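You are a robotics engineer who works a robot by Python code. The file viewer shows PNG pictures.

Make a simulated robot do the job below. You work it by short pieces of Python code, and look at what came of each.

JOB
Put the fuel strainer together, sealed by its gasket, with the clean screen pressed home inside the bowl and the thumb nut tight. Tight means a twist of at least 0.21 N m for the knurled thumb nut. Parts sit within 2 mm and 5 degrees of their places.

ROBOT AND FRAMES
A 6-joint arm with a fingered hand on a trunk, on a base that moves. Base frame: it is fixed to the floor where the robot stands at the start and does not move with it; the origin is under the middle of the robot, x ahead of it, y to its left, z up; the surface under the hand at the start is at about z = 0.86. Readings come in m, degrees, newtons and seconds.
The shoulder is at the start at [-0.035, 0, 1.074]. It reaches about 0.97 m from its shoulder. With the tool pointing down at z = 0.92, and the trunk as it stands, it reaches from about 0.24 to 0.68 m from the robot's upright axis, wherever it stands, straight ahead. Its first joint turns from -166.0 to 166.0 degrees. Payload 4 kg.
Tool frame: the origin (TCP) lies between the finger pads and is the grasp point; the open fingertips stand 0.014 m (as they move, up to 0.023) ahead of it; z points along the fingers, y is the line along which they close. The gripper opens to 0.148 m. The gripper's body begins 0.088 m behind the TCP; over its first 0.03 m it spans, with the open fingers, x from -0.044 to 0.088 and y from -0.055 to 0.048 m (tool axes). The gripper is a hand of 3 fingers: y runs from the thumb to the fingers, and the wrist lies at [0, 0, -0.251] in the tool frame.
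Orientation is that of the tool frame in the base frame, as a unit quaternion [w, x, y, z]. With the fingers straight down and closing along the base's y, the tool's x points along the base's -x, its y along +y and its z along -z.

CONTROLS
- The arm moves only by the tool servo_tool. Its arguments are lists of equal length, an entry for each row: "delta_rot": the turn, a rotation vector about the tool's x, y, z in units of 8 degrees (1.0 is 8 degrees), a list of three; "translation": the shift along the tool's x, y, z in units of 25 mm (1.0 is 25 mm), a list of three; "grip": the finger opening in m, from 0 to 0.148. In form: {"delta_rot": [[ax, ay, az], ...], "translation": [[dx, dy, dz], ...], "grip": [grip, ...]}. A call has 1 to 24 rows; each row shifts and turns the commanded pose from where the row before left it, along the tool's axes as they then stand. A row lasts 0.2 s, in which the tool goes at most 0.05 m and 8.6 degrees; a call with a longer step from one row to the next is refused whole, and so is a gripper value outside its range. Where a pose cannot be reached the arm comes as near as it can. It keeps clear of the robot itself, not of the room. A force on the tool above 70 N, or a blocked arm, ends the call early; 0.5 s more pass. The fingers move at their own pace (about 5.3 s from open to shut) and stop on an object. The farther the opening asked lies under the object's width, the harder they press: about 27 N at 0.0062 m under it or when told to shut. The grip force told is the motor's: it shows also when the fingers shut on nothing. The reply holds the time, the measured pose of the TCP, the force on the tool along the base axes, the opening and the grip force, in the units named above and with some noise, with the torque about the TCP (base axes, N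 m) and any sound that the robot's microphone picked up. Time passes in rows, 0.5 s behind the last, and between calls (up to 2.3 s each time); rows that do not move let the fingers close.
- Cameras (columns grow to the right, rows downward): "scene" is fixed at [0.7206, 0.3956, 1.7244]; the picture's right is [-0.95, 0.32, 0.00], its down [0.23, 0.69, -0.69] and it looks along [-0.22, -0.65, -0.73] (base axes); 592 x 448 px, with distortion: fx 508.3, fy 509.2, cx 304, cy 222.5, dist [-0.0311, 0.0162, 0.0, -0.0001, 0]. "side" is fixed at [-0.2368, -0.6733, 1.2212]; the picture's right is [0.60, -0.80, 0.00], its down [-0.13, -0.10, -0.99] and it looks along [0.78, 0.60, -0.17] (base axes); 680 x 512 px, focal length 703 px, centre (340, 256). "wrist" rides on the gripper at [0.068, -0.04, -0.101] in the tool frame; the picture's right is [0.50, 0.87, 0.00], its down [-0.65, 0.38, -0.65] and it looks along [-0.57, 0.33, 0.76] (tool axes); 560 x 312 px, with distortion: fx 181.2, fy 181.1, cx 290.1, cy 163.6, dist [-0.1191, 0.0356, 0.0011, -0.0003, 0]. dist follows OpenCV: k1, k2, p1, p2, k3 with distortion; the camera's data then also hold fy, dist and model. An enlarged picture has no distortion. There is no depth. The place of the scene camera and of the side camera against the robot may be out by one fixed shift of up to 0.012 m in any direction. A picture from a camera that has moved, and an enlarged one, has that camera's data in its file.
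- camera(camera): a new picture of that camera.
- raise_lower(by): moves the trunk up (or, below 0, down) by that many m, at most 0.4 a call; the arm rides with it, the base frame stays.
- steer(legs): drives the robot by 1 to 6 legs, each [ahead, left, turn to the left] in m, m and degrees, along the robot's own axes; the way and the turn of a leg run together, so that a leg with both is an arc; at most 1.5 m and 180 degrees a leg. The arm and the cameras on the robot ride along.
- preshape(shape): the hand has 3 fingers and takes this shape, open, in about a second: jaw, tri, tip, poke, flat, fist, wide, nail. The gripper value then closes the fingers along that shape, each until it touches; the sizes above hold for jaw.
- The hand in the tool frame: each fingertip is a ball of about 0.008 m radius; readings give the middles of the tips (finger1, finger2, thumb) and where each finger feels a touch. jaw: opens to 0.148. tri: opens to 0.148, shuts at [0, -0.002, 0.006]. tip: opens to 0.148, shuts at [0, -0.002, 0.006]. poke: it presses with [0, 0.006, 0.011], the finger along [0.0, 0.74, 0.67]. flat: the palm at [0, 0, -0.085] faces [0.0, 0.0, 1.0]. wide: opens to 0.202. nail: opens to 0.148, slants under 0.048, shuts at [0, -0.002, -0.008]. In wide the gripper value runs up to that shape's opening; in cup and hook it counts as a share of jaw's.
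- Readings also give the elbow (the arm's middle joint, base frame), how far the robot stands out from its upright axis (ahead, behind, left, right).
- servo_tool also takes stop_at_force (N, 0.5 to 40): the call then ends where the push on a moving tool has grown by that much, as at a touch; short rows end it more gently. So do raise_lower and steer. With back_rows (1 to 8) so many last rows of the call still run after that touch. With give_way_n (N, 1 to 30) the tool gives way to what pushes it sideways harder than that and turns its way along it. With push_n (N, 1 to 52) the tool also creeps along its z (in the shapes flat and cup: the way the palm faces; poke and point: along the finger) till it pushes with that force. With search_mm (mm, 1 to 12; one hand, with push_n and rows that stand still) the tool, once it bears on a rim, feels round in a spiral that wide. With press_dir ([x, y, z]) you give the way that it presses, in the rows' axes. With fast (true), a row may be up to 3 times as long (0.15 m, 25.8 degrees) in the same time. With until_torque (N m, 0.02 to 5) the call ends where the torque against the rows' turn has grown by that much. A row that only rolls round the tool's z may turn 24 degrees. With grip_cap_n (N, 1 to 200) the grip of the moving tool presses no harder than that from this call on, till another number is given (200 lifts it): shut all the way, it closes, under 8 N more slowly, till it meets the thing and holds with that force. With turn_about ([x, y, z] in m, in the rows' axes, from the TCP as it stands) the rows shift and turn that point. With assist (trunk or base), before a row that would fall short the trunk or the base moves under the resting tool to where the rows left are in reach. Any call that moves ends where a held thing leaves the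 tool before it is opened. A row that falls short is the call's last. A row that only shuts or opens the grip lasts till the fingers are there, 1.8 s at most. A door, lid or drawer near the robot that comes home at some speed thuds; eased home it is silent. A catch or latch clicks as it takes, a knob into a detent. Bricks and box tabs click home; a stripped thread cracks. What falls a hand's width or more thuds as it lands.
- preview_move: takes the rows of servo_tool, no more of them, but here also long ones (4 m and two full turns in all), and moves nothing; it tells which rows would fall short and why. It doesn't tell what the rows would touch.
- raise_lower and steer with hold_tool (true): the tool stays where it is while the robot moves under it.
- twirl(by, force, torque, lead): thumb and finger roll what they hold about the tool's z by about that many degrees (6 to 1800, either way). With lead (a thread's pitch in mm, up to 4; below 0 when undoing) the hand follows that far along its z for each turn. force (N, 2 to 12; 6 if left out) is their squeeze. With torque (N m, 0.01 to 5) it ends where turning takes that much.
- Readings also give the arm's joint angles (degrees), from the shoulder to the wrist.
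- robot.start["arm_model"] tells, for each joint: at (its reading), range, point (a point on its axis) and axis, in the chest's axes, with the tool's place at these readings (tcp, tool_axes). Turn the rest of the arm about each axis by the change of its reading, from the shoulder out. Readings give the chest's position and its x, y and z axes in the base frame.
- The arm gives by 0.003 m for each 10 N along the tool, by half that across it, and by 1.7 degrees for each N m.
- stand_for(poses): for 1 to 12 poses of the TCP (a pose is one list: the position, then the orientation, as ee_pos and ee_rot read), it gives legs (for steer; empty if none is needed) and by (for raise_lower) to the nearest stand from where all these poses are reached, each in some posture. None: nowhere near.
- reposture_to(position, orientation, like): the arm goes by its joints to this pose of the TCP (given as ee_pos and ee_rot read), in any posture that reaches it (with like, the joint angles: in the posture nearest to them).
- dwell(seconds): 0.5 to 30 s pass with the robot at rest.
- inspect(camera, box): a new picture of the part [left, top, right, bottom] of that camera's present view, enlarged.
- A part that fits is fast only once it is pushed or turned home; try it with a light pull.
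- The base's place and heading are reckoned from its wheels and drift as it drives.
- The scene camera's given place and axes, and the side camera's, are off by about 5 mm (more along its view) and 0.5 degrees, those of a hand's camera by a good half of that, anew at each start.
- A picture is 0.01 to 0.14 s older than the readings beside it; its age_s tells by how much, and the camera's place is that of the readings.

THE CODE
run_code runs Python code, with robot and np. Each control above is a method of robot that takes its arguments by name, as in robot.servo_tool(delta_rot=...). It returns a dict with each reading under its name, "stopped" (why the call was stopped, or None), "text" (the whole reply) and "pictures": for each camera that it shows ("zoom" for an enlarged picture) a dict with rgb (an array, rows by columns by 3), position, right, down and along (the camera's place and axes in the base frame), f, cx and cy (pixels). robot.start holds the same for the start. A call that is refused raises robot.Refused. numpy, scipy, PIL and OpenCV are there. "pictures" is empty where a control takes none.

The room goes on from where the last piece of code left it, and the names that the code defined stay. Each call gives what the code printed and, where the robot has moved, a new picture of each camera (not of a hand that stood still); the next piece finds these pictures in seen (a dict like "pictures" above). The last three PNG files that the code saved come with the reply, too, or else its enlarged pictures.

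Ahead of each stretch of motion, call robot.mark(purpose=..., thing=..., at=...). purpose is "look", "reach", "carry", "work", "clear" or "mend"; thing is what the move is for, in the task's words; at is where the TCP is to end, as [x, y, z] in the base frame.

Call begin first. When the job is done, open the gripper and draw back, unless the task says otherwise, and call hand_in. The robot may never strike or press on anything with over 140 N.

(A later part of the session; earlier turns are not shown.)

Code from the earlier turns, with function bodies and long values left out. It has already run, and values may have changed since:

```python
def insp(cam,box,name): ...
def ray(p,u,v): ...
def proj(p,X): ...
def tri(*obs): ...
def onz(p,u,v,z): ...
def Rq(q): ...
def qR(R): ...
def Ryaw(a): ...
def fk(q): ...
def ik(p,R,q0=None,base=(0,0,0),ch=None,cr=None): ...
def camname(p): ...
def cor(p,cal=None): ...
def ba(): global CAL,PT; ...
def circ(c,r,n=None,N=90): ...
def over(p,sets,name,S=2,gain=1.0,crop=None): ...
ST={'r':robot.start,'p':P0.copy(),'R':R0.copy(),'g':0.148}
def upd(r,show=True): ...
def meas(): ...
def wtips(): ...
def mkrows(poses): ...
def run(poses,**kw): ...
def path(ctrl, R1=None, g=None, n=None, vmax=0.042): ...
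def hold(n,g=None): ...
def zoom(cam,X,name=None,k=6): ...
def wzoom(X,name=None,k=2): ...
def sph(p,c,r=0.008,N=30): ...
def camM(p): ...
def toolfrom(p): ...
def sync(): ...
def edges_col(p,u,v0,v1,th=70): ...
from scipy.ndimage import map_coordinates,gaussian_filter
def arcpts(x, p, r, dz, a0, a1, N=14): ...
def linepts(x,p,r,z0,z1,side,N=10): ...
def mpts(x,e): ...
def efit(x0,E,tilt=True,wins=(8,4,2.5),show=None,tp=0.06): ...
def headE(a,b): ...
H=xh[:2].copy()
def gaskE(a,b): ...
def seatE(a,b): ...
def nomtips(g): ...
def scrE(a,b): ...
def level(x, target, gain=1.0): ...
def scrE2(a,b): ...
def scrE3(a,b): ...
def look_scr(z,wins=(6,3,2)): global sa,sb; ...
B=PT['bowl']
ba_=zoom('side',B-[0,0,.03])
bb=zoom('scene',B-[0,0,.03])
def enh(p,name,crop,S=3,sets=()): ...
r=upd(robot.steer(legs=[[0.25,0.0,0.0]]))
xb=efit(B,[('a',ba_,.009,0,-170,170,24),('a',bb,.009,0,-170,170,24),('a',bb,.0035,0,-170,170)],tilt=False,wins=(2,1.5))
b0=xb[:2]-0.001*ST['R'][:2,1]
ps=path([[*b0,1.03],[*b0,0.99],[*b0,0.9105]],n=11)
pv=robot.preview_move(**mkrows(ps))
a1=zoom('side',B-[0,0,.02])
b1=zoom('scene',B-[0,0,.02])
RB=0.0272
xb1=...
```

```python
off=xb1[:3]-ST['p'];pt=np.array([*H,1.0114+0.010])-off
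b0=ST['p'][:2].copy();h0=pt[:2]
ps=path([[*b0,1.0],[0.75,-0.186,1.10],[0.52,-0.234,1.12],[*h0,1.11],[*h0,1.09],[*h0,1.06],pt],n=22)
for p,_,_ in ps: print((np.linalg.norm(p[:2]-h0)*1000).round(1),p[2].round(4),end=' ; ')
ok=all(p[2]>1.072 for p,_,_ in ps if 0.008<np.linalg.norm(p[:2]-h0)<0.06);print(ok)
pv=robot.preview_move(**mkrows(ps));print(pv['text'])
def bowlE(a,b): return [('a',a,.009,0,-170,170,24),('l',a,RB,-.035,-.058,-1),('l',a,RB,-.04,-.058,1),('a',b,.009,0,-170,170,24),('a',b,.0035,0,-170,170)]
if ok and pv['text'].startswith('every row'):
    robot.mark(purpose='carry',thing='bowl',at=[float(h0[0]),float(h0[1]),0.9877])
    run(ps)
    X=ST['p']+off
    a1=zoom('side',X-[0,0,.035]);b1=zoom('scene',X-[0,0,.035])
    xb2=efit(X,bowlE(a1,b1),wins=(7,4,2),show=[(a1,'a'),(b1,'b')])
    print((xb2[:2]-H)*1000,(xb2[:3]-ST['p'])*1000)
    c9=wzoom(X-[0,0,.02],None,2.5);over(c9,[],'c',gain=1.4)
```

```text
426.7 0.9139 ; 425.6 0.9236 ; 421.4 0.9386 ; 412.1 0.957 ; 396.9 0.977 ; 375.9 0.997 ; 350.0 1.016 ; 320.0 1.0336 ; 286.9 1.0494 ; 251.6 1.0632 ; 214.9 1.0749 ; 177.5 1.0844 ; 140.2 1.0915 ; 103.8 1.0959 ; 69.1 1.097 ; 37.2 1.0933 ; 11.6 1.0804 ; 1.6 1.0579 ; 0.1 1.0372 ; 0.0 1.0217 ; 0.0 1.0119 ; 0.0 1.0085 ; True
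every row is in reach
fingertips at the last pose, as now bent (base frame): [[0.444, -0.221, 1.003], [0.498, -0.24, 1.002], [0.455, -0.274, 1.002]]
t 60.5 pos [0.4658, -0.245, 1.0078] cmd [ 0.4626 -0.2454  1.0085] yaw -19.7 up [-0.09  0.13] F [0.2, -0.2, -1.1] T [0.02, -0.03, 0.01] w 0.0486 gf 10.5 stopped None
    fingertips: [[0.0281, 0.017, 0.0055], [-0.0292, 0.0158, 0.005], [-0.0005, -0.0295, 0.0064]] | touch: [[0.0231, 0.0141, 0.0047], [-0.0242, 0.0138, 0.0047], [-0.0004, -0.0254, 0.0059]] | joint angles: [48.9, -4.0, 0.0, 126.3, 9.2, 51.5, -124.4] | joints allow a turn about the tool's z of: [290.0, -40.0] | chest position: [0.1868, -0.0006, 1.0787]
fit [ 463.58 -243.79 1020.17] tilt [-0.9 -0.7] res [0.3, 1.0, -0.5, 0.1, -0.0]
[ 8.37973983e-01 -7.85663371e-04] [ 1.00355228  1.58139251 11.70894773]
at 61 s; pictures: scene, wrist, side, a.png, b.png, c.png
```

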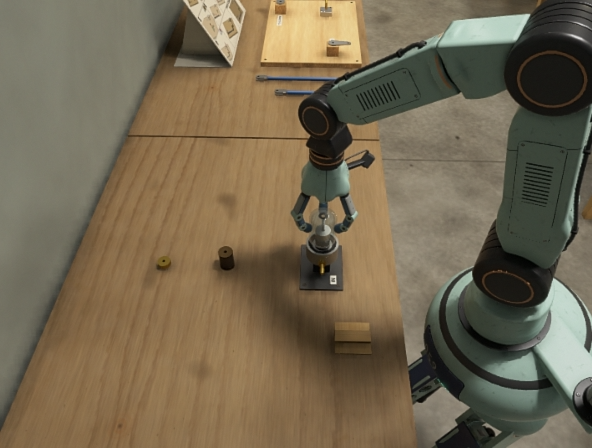

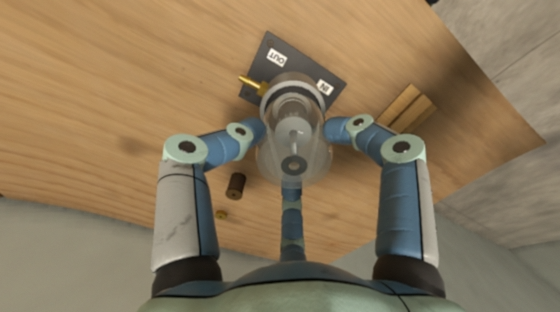

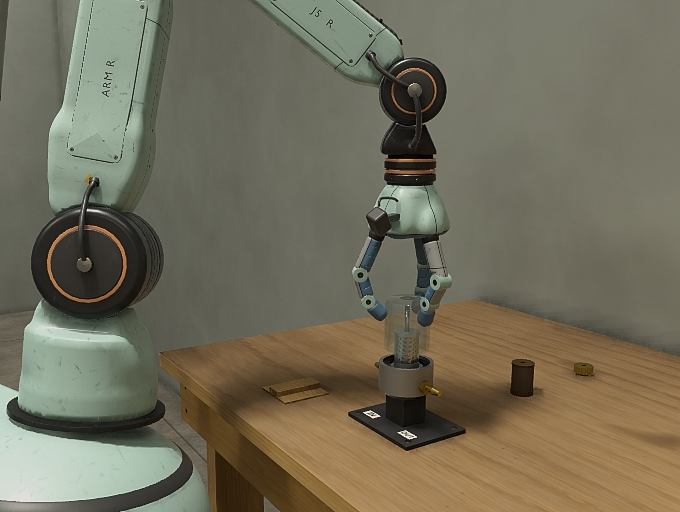

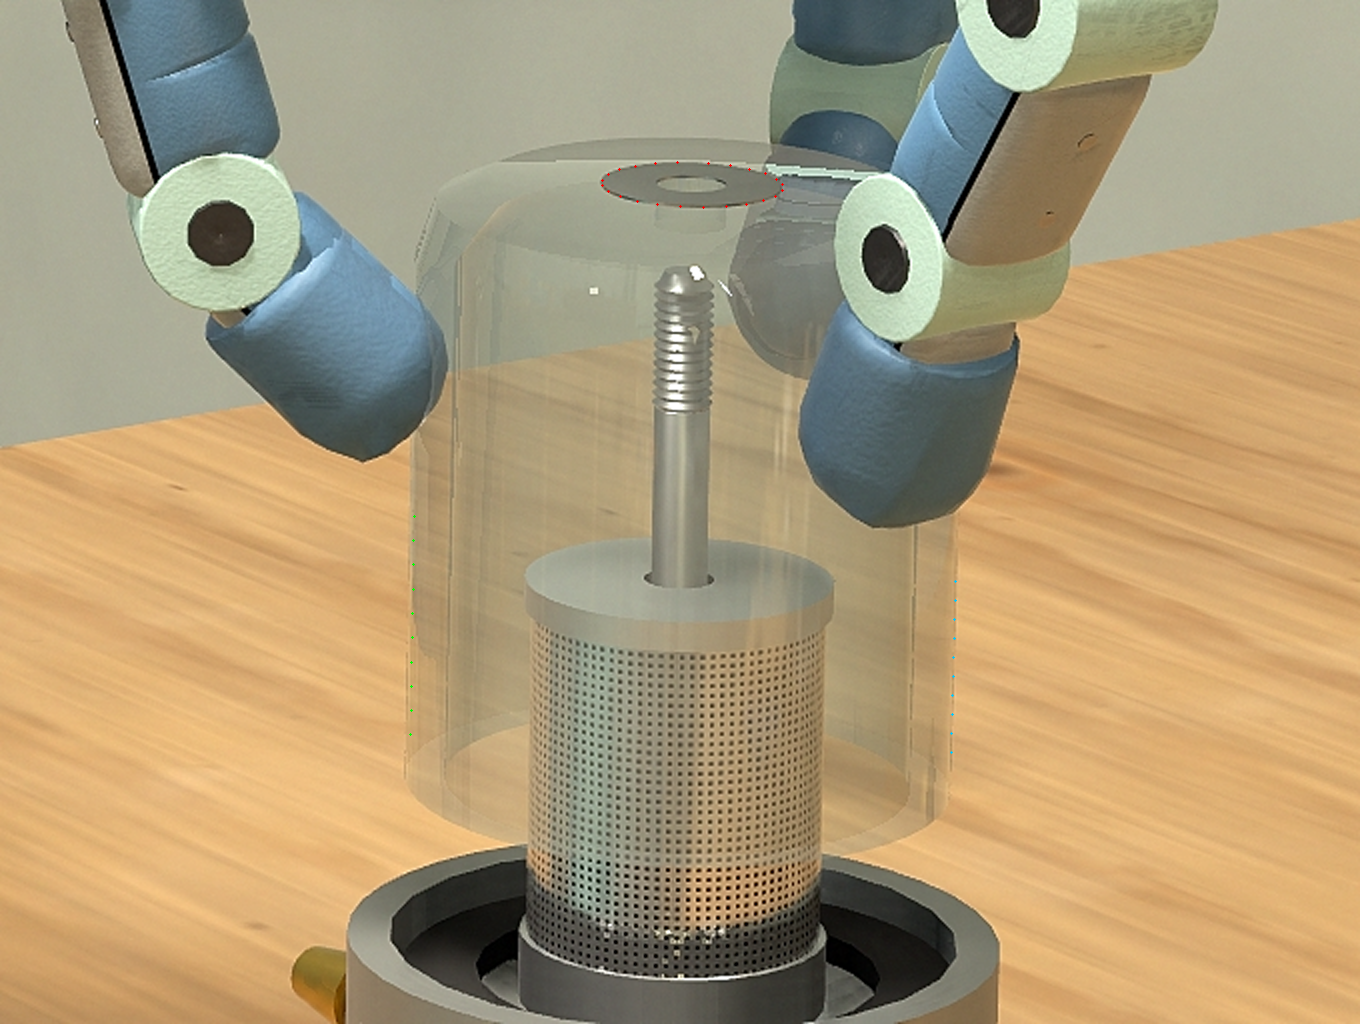

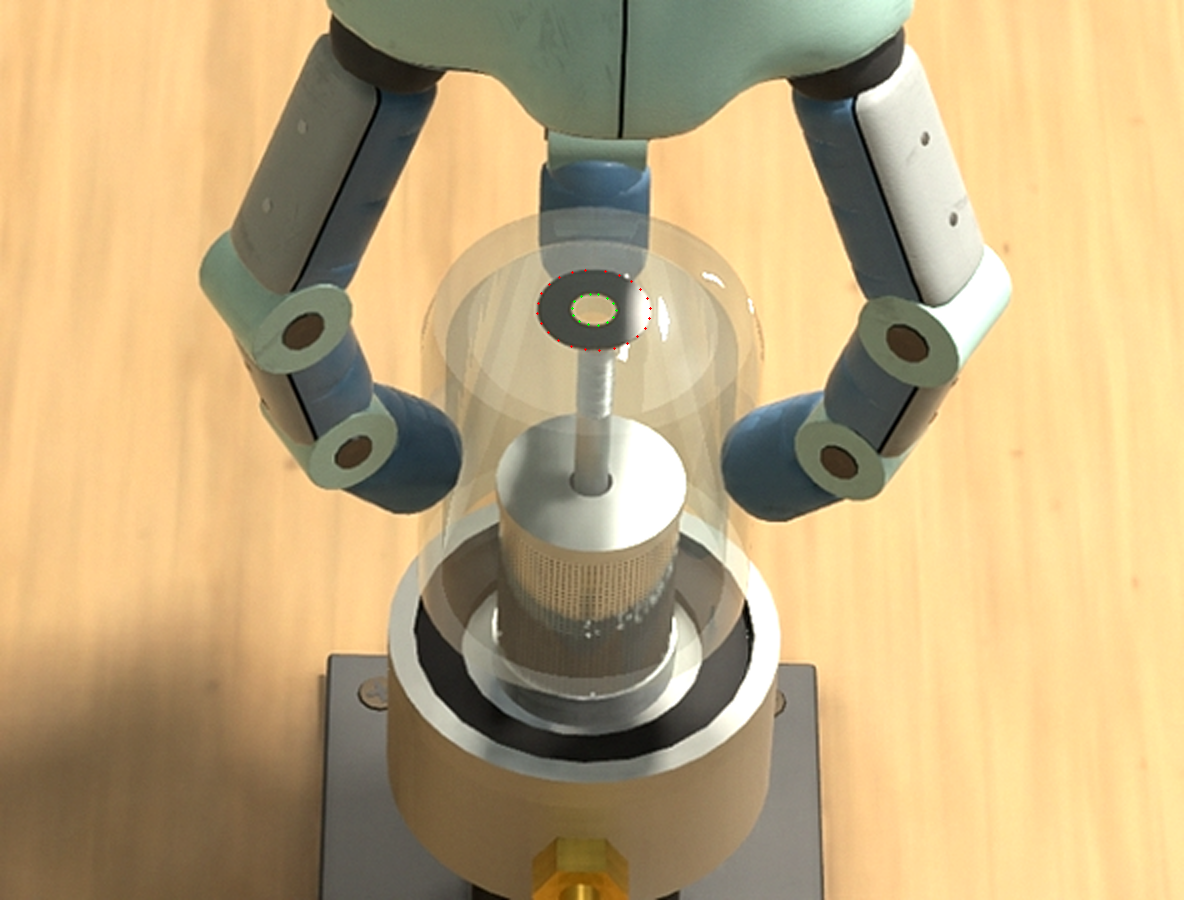

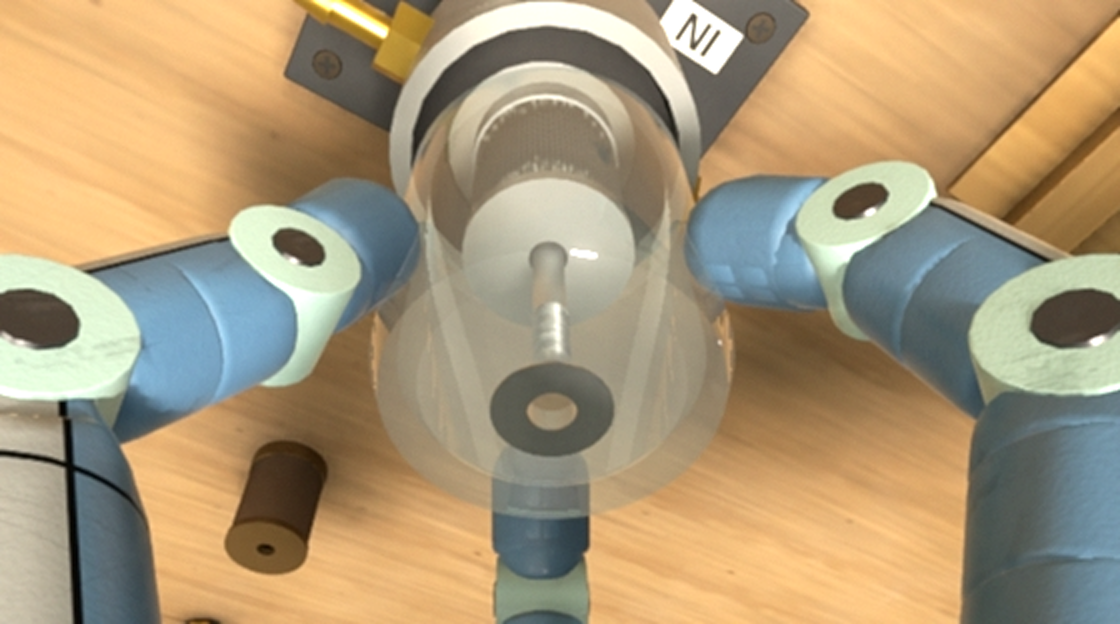

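```python
RB=0.02735
def bowlE(a,b): return [('a',a,.009,0,-170,170,24),('l',a,RB,-.035,-.058,-1),('l',a,RB,-.04,-.058,1),('a',a,RB,-.062,-80,-38),('a',a,RB,-.062,38,80),('a',b,.009,0,-170,170,24),('a',b,.0035,0,-170,170),('a',b,RB,-.062,-80,-40),('a',b,RB,-.062,40,80),('a',b,RB,-.062,-15,15),('l',b,RB,-.011,-.022,-1),('l',b,RB,-.011,-.022,1)]
xb2=efit(xb2[:3],bowlE(a1,b1),wins=(3,2,1.5),show=[(a1,'a'),(b1,'b')])
print((xb2[:2]-H)*1000,'bottom',(xb2[:2]-xb2[3:]*0.062-H)*1000)
```

```text
fit [ 463.57 -243.82 1020.11] tilt [-0.3 -0.6] res [0.5, -0.4, -0.4, 0.5, 0.0, 0.0, -0.0, -0.2, -0.1, 0.6, 0.3, 0.0]
[ 0.83246774 -0.02685828] bottom [1.19364368 0.58251657]
at 61 s; pictures: a.png, b.png
```

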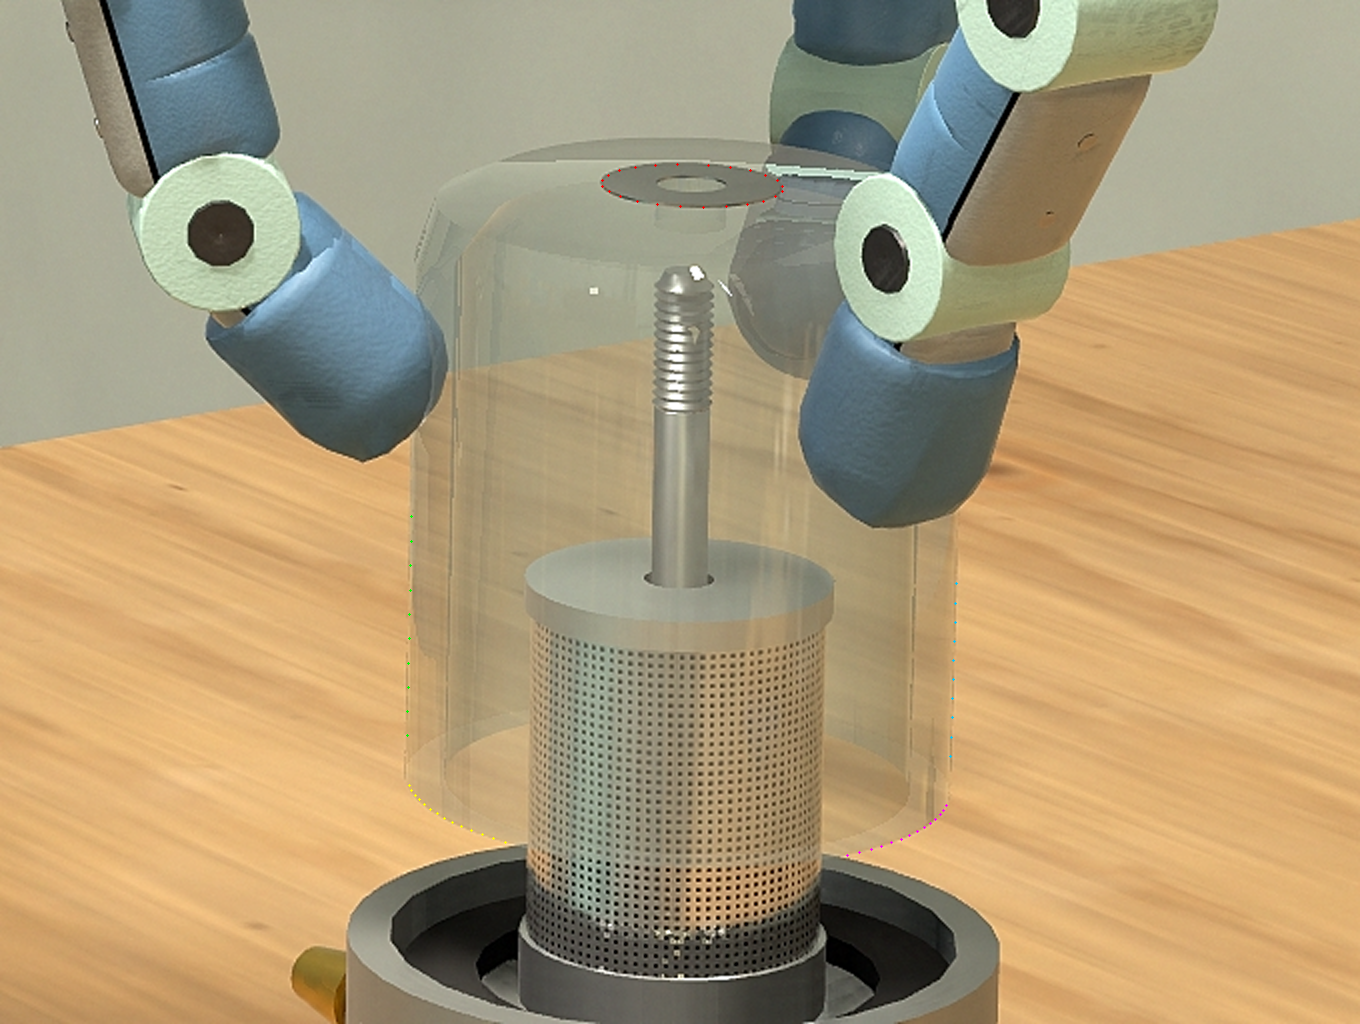

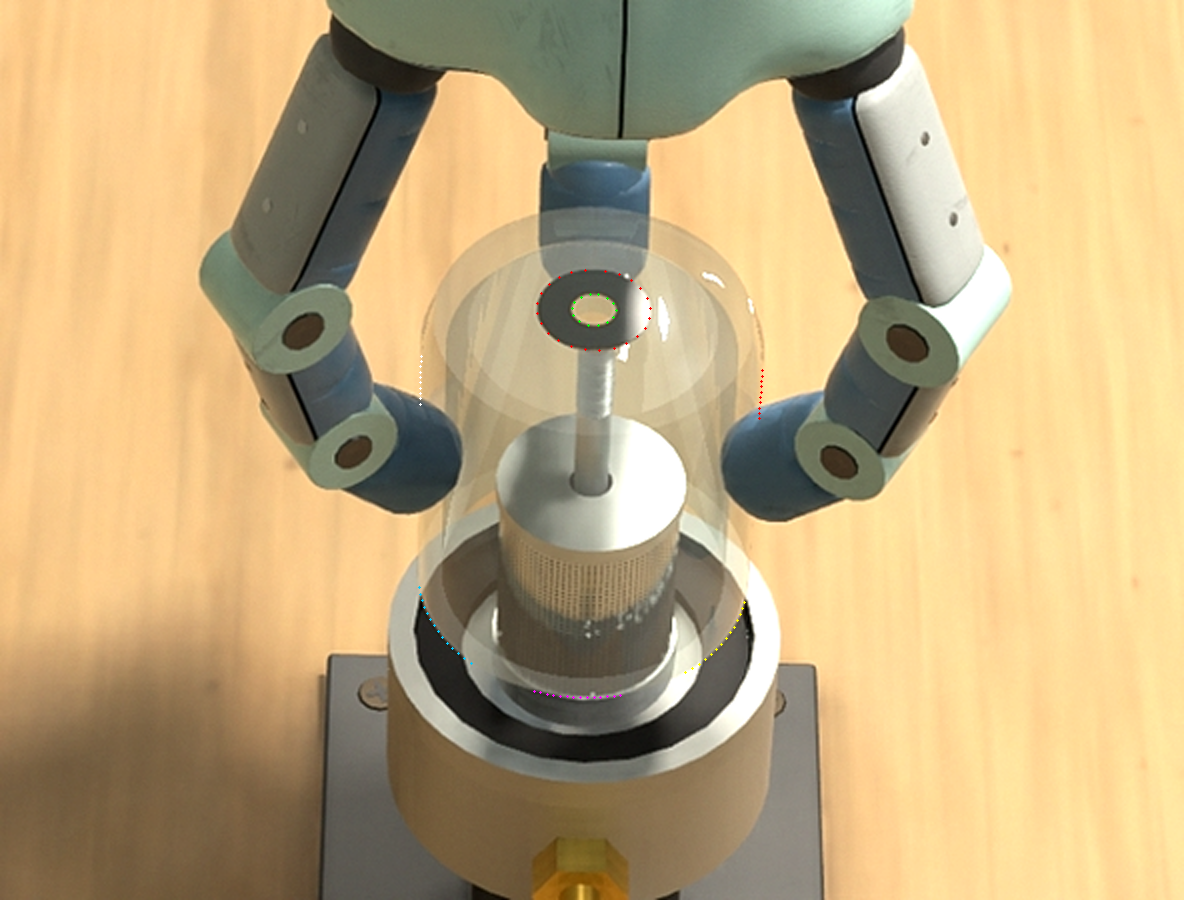

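```python
pt,Rt=level(xb2,[H[0]+0.0001,H[1],xb2[2]],gain=0.85)
dz=[0.0005,0.0015,0.003,0.005,0.008,0.011,0.014,0.016,0.018,0.0195,0.0205,0.0213,0.0213,0.0213,0.0213]
r=run([(pt-[0,0,d],Rt,0.0) for d in dz],stop_at_force=7)
X=np.array([*H,1.0006])
a1=zoom('side',X-[0,0,.03]);b1=zoom('scene',X-[0,0,.03])
def bowlE2(a,b): return [('a',a,.009,0,-140,140,24),('l',a,RB,-.03,-.052,-1),('l',a,RB,-.037,-.052,1),('a',b,.009,0,-140,140,24),('l',b,RB,-.011,-.022,-1),('l',b,RB,-.011,-.022,1)]
xb3=efit(X,bowlE2(a1,b1),wins=(4,2,1.5),show=[(a1,'a'),(b1,'b')])
print((xb3[:2]-H)*1000)
c9=wzoom(X-[0,0,.03],None,3);over(c9,[],'c',gain=1.4)
```

```text
t 63.7 pos [0.4642, -0.2457, 0.9869] cmd [ 0.4618 -0.2454  0.9872] yaw -19.7 up [-0.01  0.58] F [0.3, -0.5, 3.1] T [0.02, 0.01, -0.02] w 0.0486 gf 10.2 stopped None
    mean force: [0.23, 0.3, 2.65] | fingertips: [[0.0281, 0.017, 0.0055], [-0.029, 0.0169, 0.0045], [-0.0005, -0.0295, 0.0064]] | touch: [[0.0246, 0.0134, 0.0053], [-0.0237, 0.014, 0.005], [-0.0002, -0.0242, 0.0056]] | joint angles: [48.3, -2.3, 0.0, 128.1, 9.1, 47.7, -124.2] | joints allow a turn about the tool's z of: [290.0, -40.0] | chest position: [0.1867, -0.0005, 1.0787]
fit [ 462.86 -244.39 1000.58] tilt [-0.6 -0.3] res [0.3, 0.5, -0.7, 0.1, -0.3, 0.2]
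[ 0.11834875 -0.59713611]
at 64 s; pictures: scene, wrist, side, a.png, b.png, c.png
```

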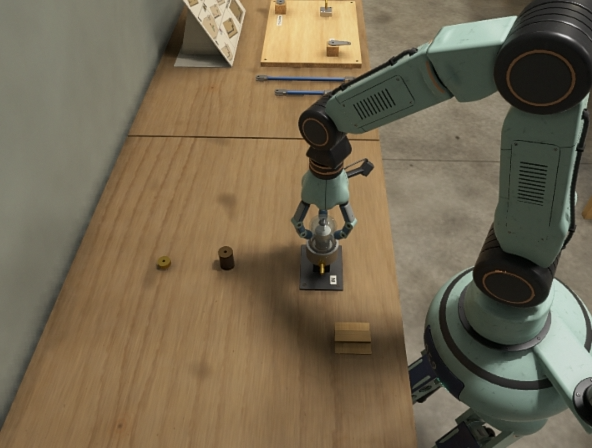

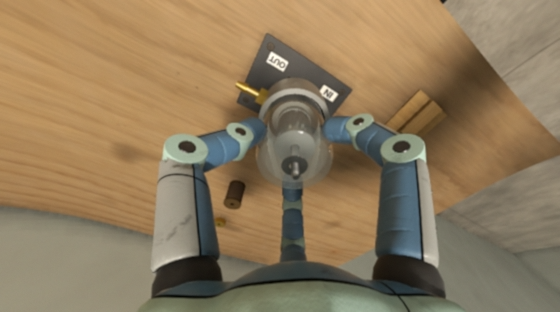

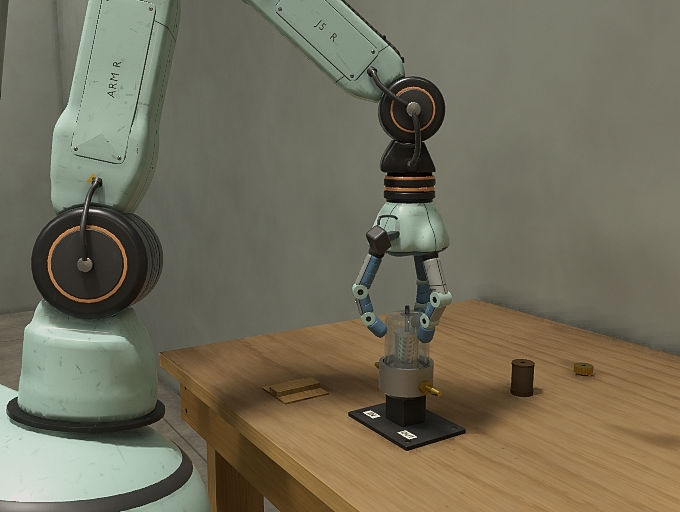

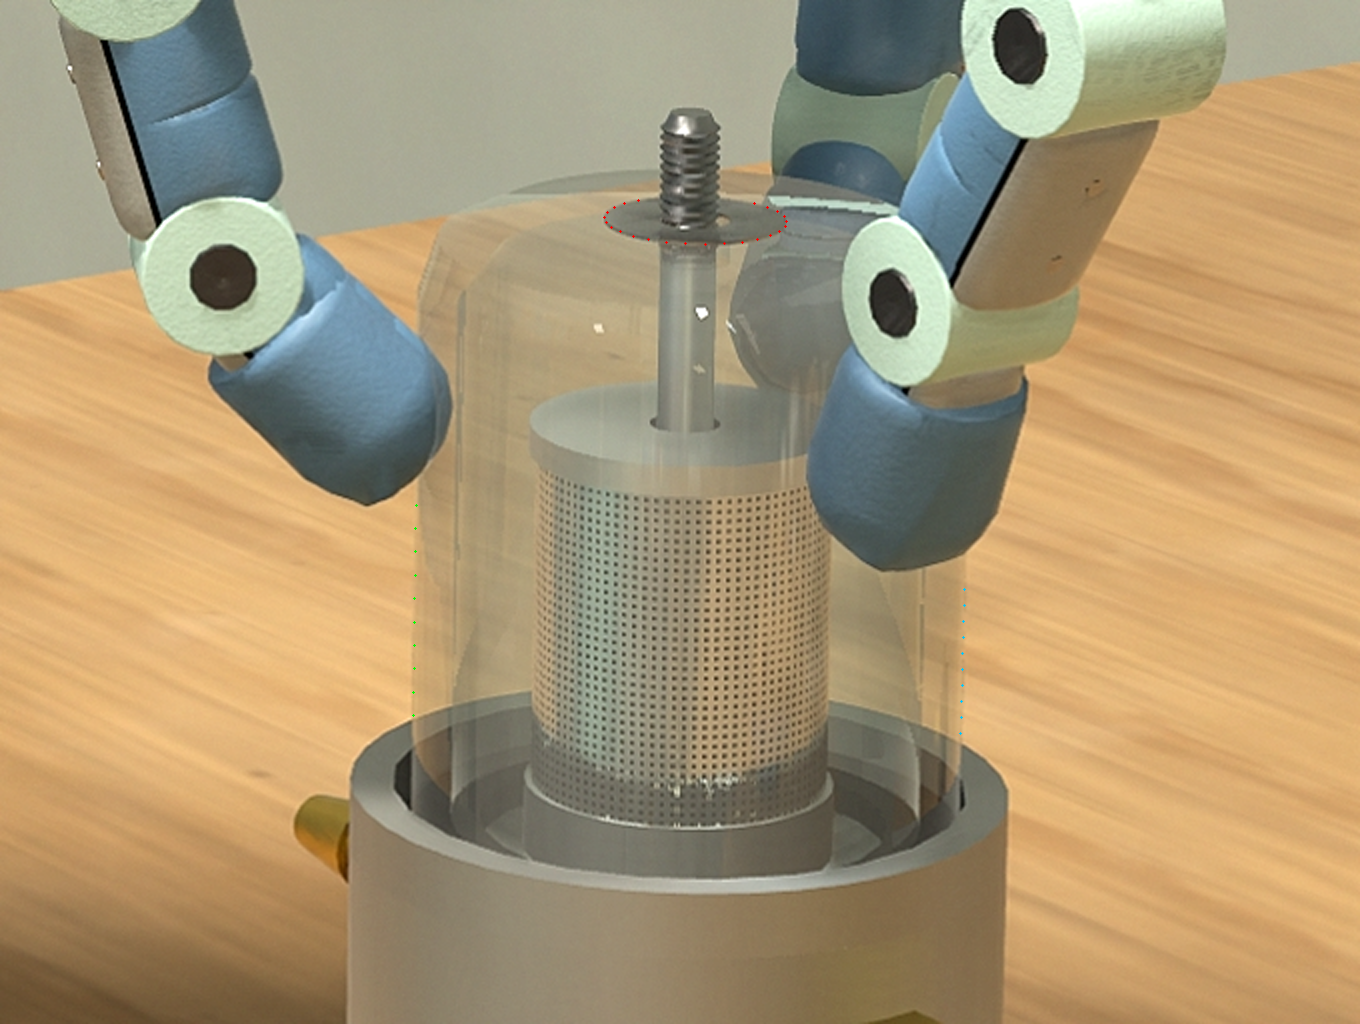

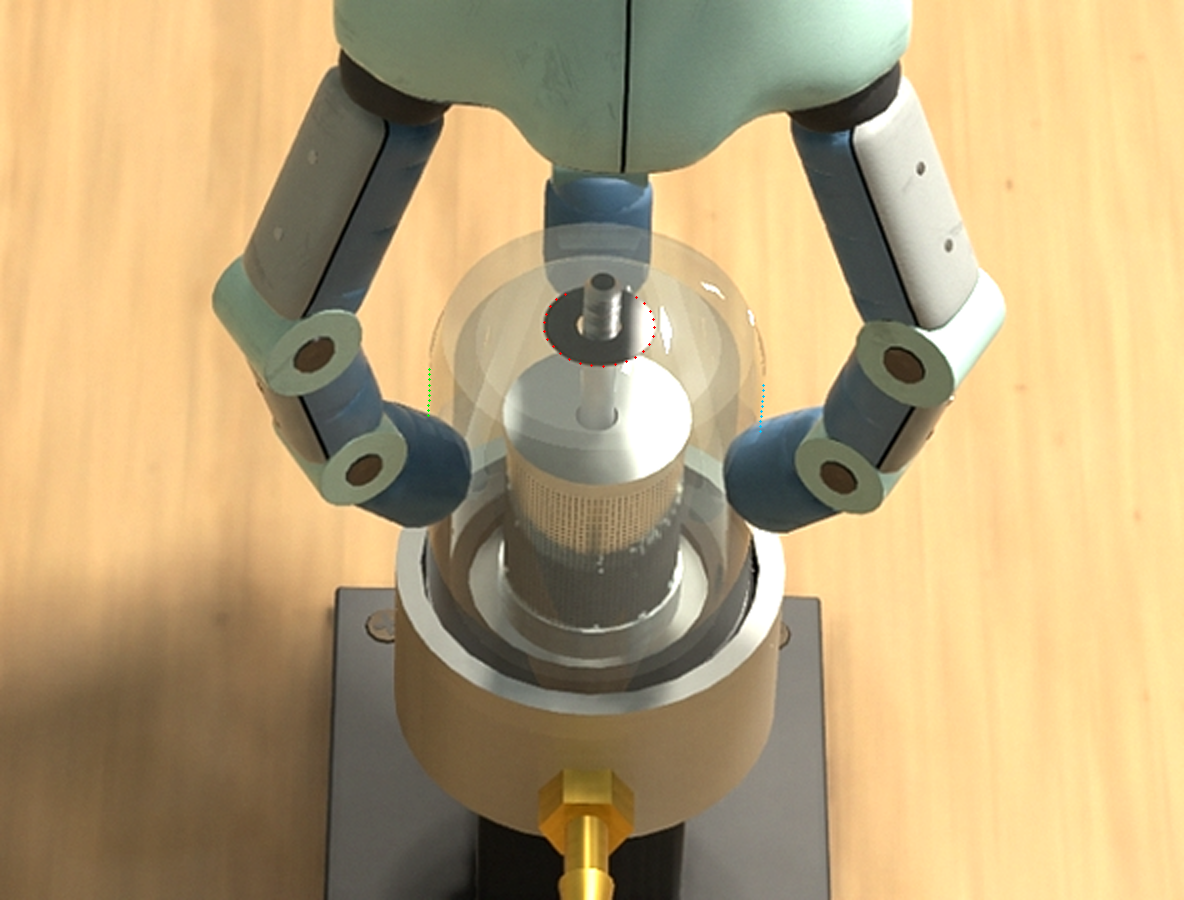

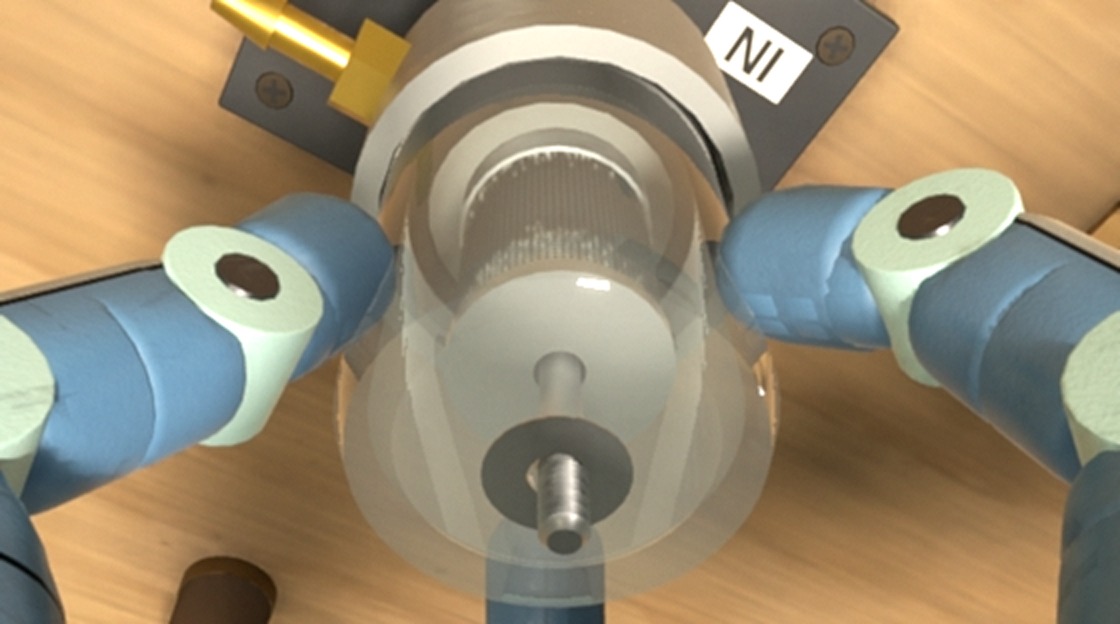

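```python
N=PT['nut']
na=zoom('side',N-[0,0,.005]);nb=zoom('scene',N-[0,0,.005])
xn=efit(N,[('a',na,.0028,0,-170,170),('a',nb,.0028,0,-170,170),('a',nb,.0146,0,90,270,24),('a',na,.0146,0,100,260,24)],tilt=False,wins=(2,1.5))
ns=[circ(xn[:3],.0148,N=40),circ(xn[:3]-[0,0,.010],.0148,N=40),circ(xn[:3]-[0,0,.014],.013,N=40),circ(xn[:3],.003,N=10)]
over(na,ns,'a',S=5,gain=1.6,crop=[250,190,430,330]);over(nb,ns,'b',S=6,gain=1.4,crop=[230,160,360,290])
st=zoom('side',[*H,1.006])
zz=np.linspace(1.002,1.009,141);d=cor(st)['position'][:2]-H;d/=np.linalg.norm(d)
uv=proj(cor(st),np.c_[np.tile(H+d*.003,(141,1)),zz]);v=sum(map_coordinates(st['rgb'].mean(2),[uv[:,1],uv[:,0]+o],order=1) for o in range(-5,6));v-=np.polyval(np.polyfit(zz,v,2),zz)
pp=np.linspace(.7,2,131);print('pitch',pp[np.argmax([abs((v*np.hanning(141)*np.exp(2j*np.pi*zz*1000/p)).sum()) for p in pp])])
over(st,[],'c',S=6,gain=1.4,crop=[280,200,400,320])
```

```text
fit [ 779.37 -356.74  874.88] tilt [ 0. -0.] res [1.4, 0.8, -0.5, -0.4]
pitch 0.99
at 64 s; pictures: a.png, b.png, c.png
```

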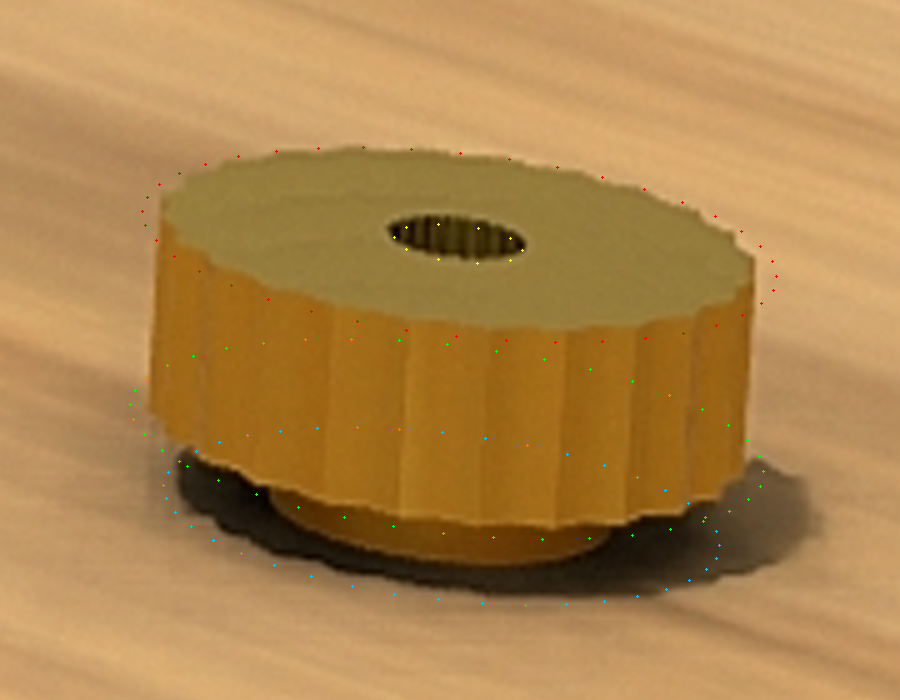

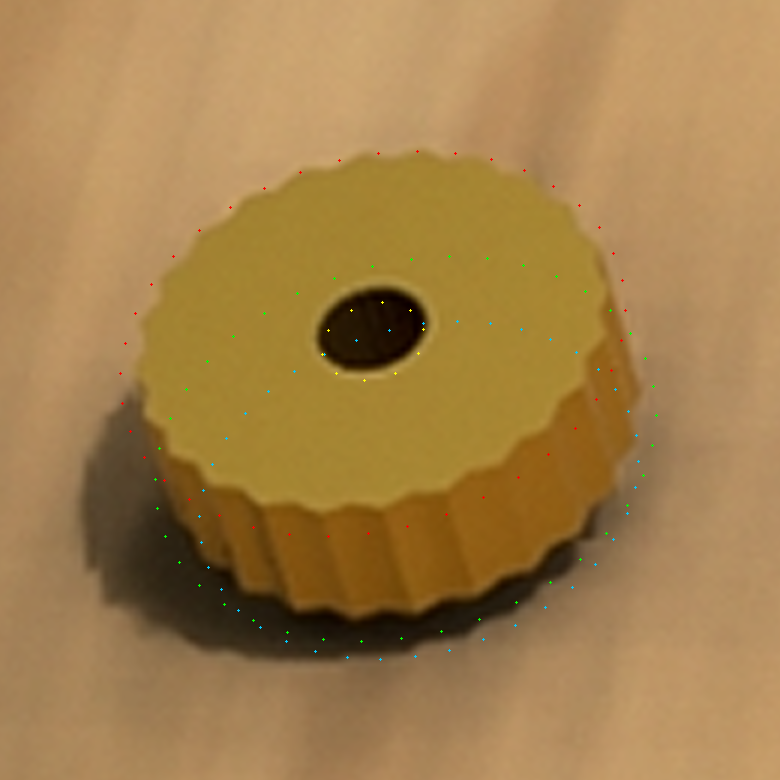

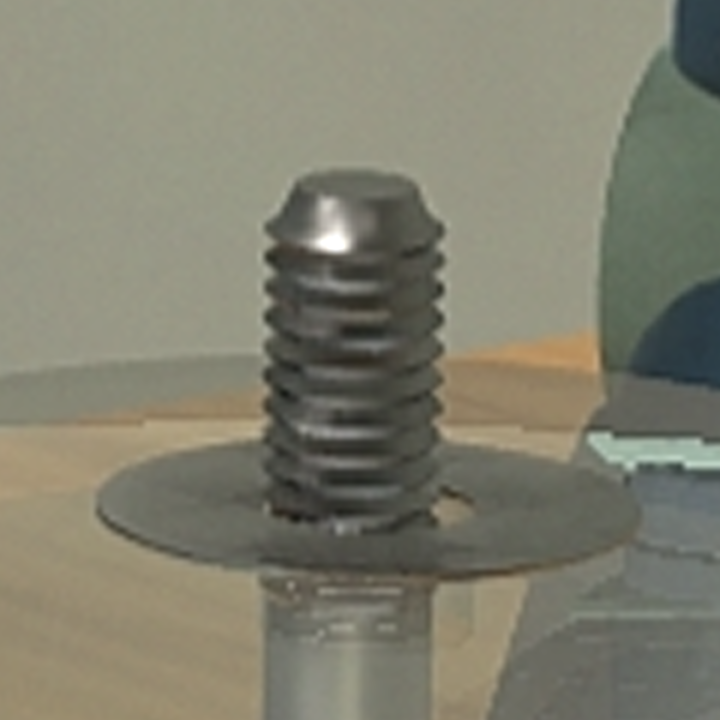

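```python
xn=efit(N,[('a',na,.0033,0,-170,170),('a',nb,.0033,0,-170,170),('a',nb,.0138,0,-170,170,40),('a',na,.0138,0,-170,170,40)],tilt=False,wins=(2,1.5))
robot.mark(purpose='clear',thing='bowl',at=[float(v) for v in ST['p']])
run(hold(1,0.066))
h0=ST['p'][:2].copy();Rn=Ryaw(-19.8);n0=xn[:2]-0.001*Rn[:2,1]
ps=path([[*h0,1.06],[*h0,1.10],[0.70,-0.33,1.06],[*n0,1.0],[*n0,0.95],[*n0,0.8805]],Rn,n=18)
ps=[(p,R,0.066 if i<7 else 0.044) for i,(p,R,g) in enumerate(ps)]
for p,_,_ in ps: print((np.linalg.norm(p[:2]-h0)*1000).round(1),p[2].round(4),end=' ; ')
ok=all(p[2]>1.03 for p,_,_ in ps if 0.005<np.linalg.norm(p[:2]-h0)<0.08);print(ok)
pv=robot.preview_move(**mkrows(ps));print(pv['text'])
if ok and pv['text'].startswith('every row'):
    robot.mark(purpose='reach',thing='thumb nut',at=[float(n0[0]),float(n0[1]),0.879])
    run(ps)
    a1=zoom('side',N);b1=zoom('scene',N);c8=wzoom(N,None,3)
    for p,n in ((a1,'a'),(b1,'b')): over(p,[sph(p,w) for w in nomtips(0.044)]+[circ(xn[:3],.0138,N=20)],n,gain=1.5)
    over(c8,[],'c',gain=1.3)
```

```text
fit [ 779.06 -356.98  875.34] tilt [ 0. -0.] res [-0.2, -0.5, -0.1, -0.2]
t 64.7 pos [0.4657, -0.2466, 0.986] cmd [ 0.4618 -0.2454  0.9872] yaw -19.8 up [-0.01  0.58] F [0.4, 0.3, -0.1] T [-0.01, 0.06, 0.01] w 0.0673 gf 0.0 stopped None
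    mean force: [-0.33, -0.02, 1.65] | fingertips: [[0.0358, 0.021, 0.0054], [-0.0358, 0.0208, 0.0054], [-0.0001, -0.041, 0.0065]] | joint angles: [48.2, -2.2, 0.0, 128.2, 9.1, 47.5, -124.2] | joints allow a turn about the tool's z of: [290.0, -40.0] | chest position: [0.1868, -0.0006, 1.0786]
0.0 0.9915 ; 0.3 1.0036 ; 3.2 1.0224 ; 16.5 1.0431 ; 43.4 1.0558 ; 76.9 1.0598 ; 113.7 1.0581 ; 152.0 1.052 ; 190.6 1.0423 ; 228.1 1.029 ; 263.1 1.0122 ; 293.5 0.9916 ; 316.7 0.967 ; 330.1 0.9404 ; 335.1 0.916 ; 336.2 0.8969 ; 336.3 0.8848 ; 336.3 0.8805 ; True
every row is in reach
fingertips at the last pose, as now bent (base frame): [[0.755, -0.326, 0.875], [0.823, -0.351, 0.876], [0.768, -0.397, 0.875]]
t 68.6 pos [0.7827, -0.3585, 0.881] cmd [ 0.7787 -0.3579  0.8805] yaw -19.7 up [0.02 0.11] F [0.1, -0.3, 0.1] T [0.01, 0.01, 0.02] w 0.0436 gf 0.0 stopped None
    fingertips: [[0.026, 0.0148, 0.0054], [-0.0252, 0.0127, 0.0061], [0.0001, -0.03, 0.0058]] | joint angles: [33.2, 50.1, 0.0, 56.1, 5.7, 65.8, -105.3] | joints allow a turn about the tool's z of: [270.0, -60.0] | chest position: [0.1869, -0.0007, 1.0787]
at 69 s; pictures: scene, wrist, side, a.png, b.png, c.png
```

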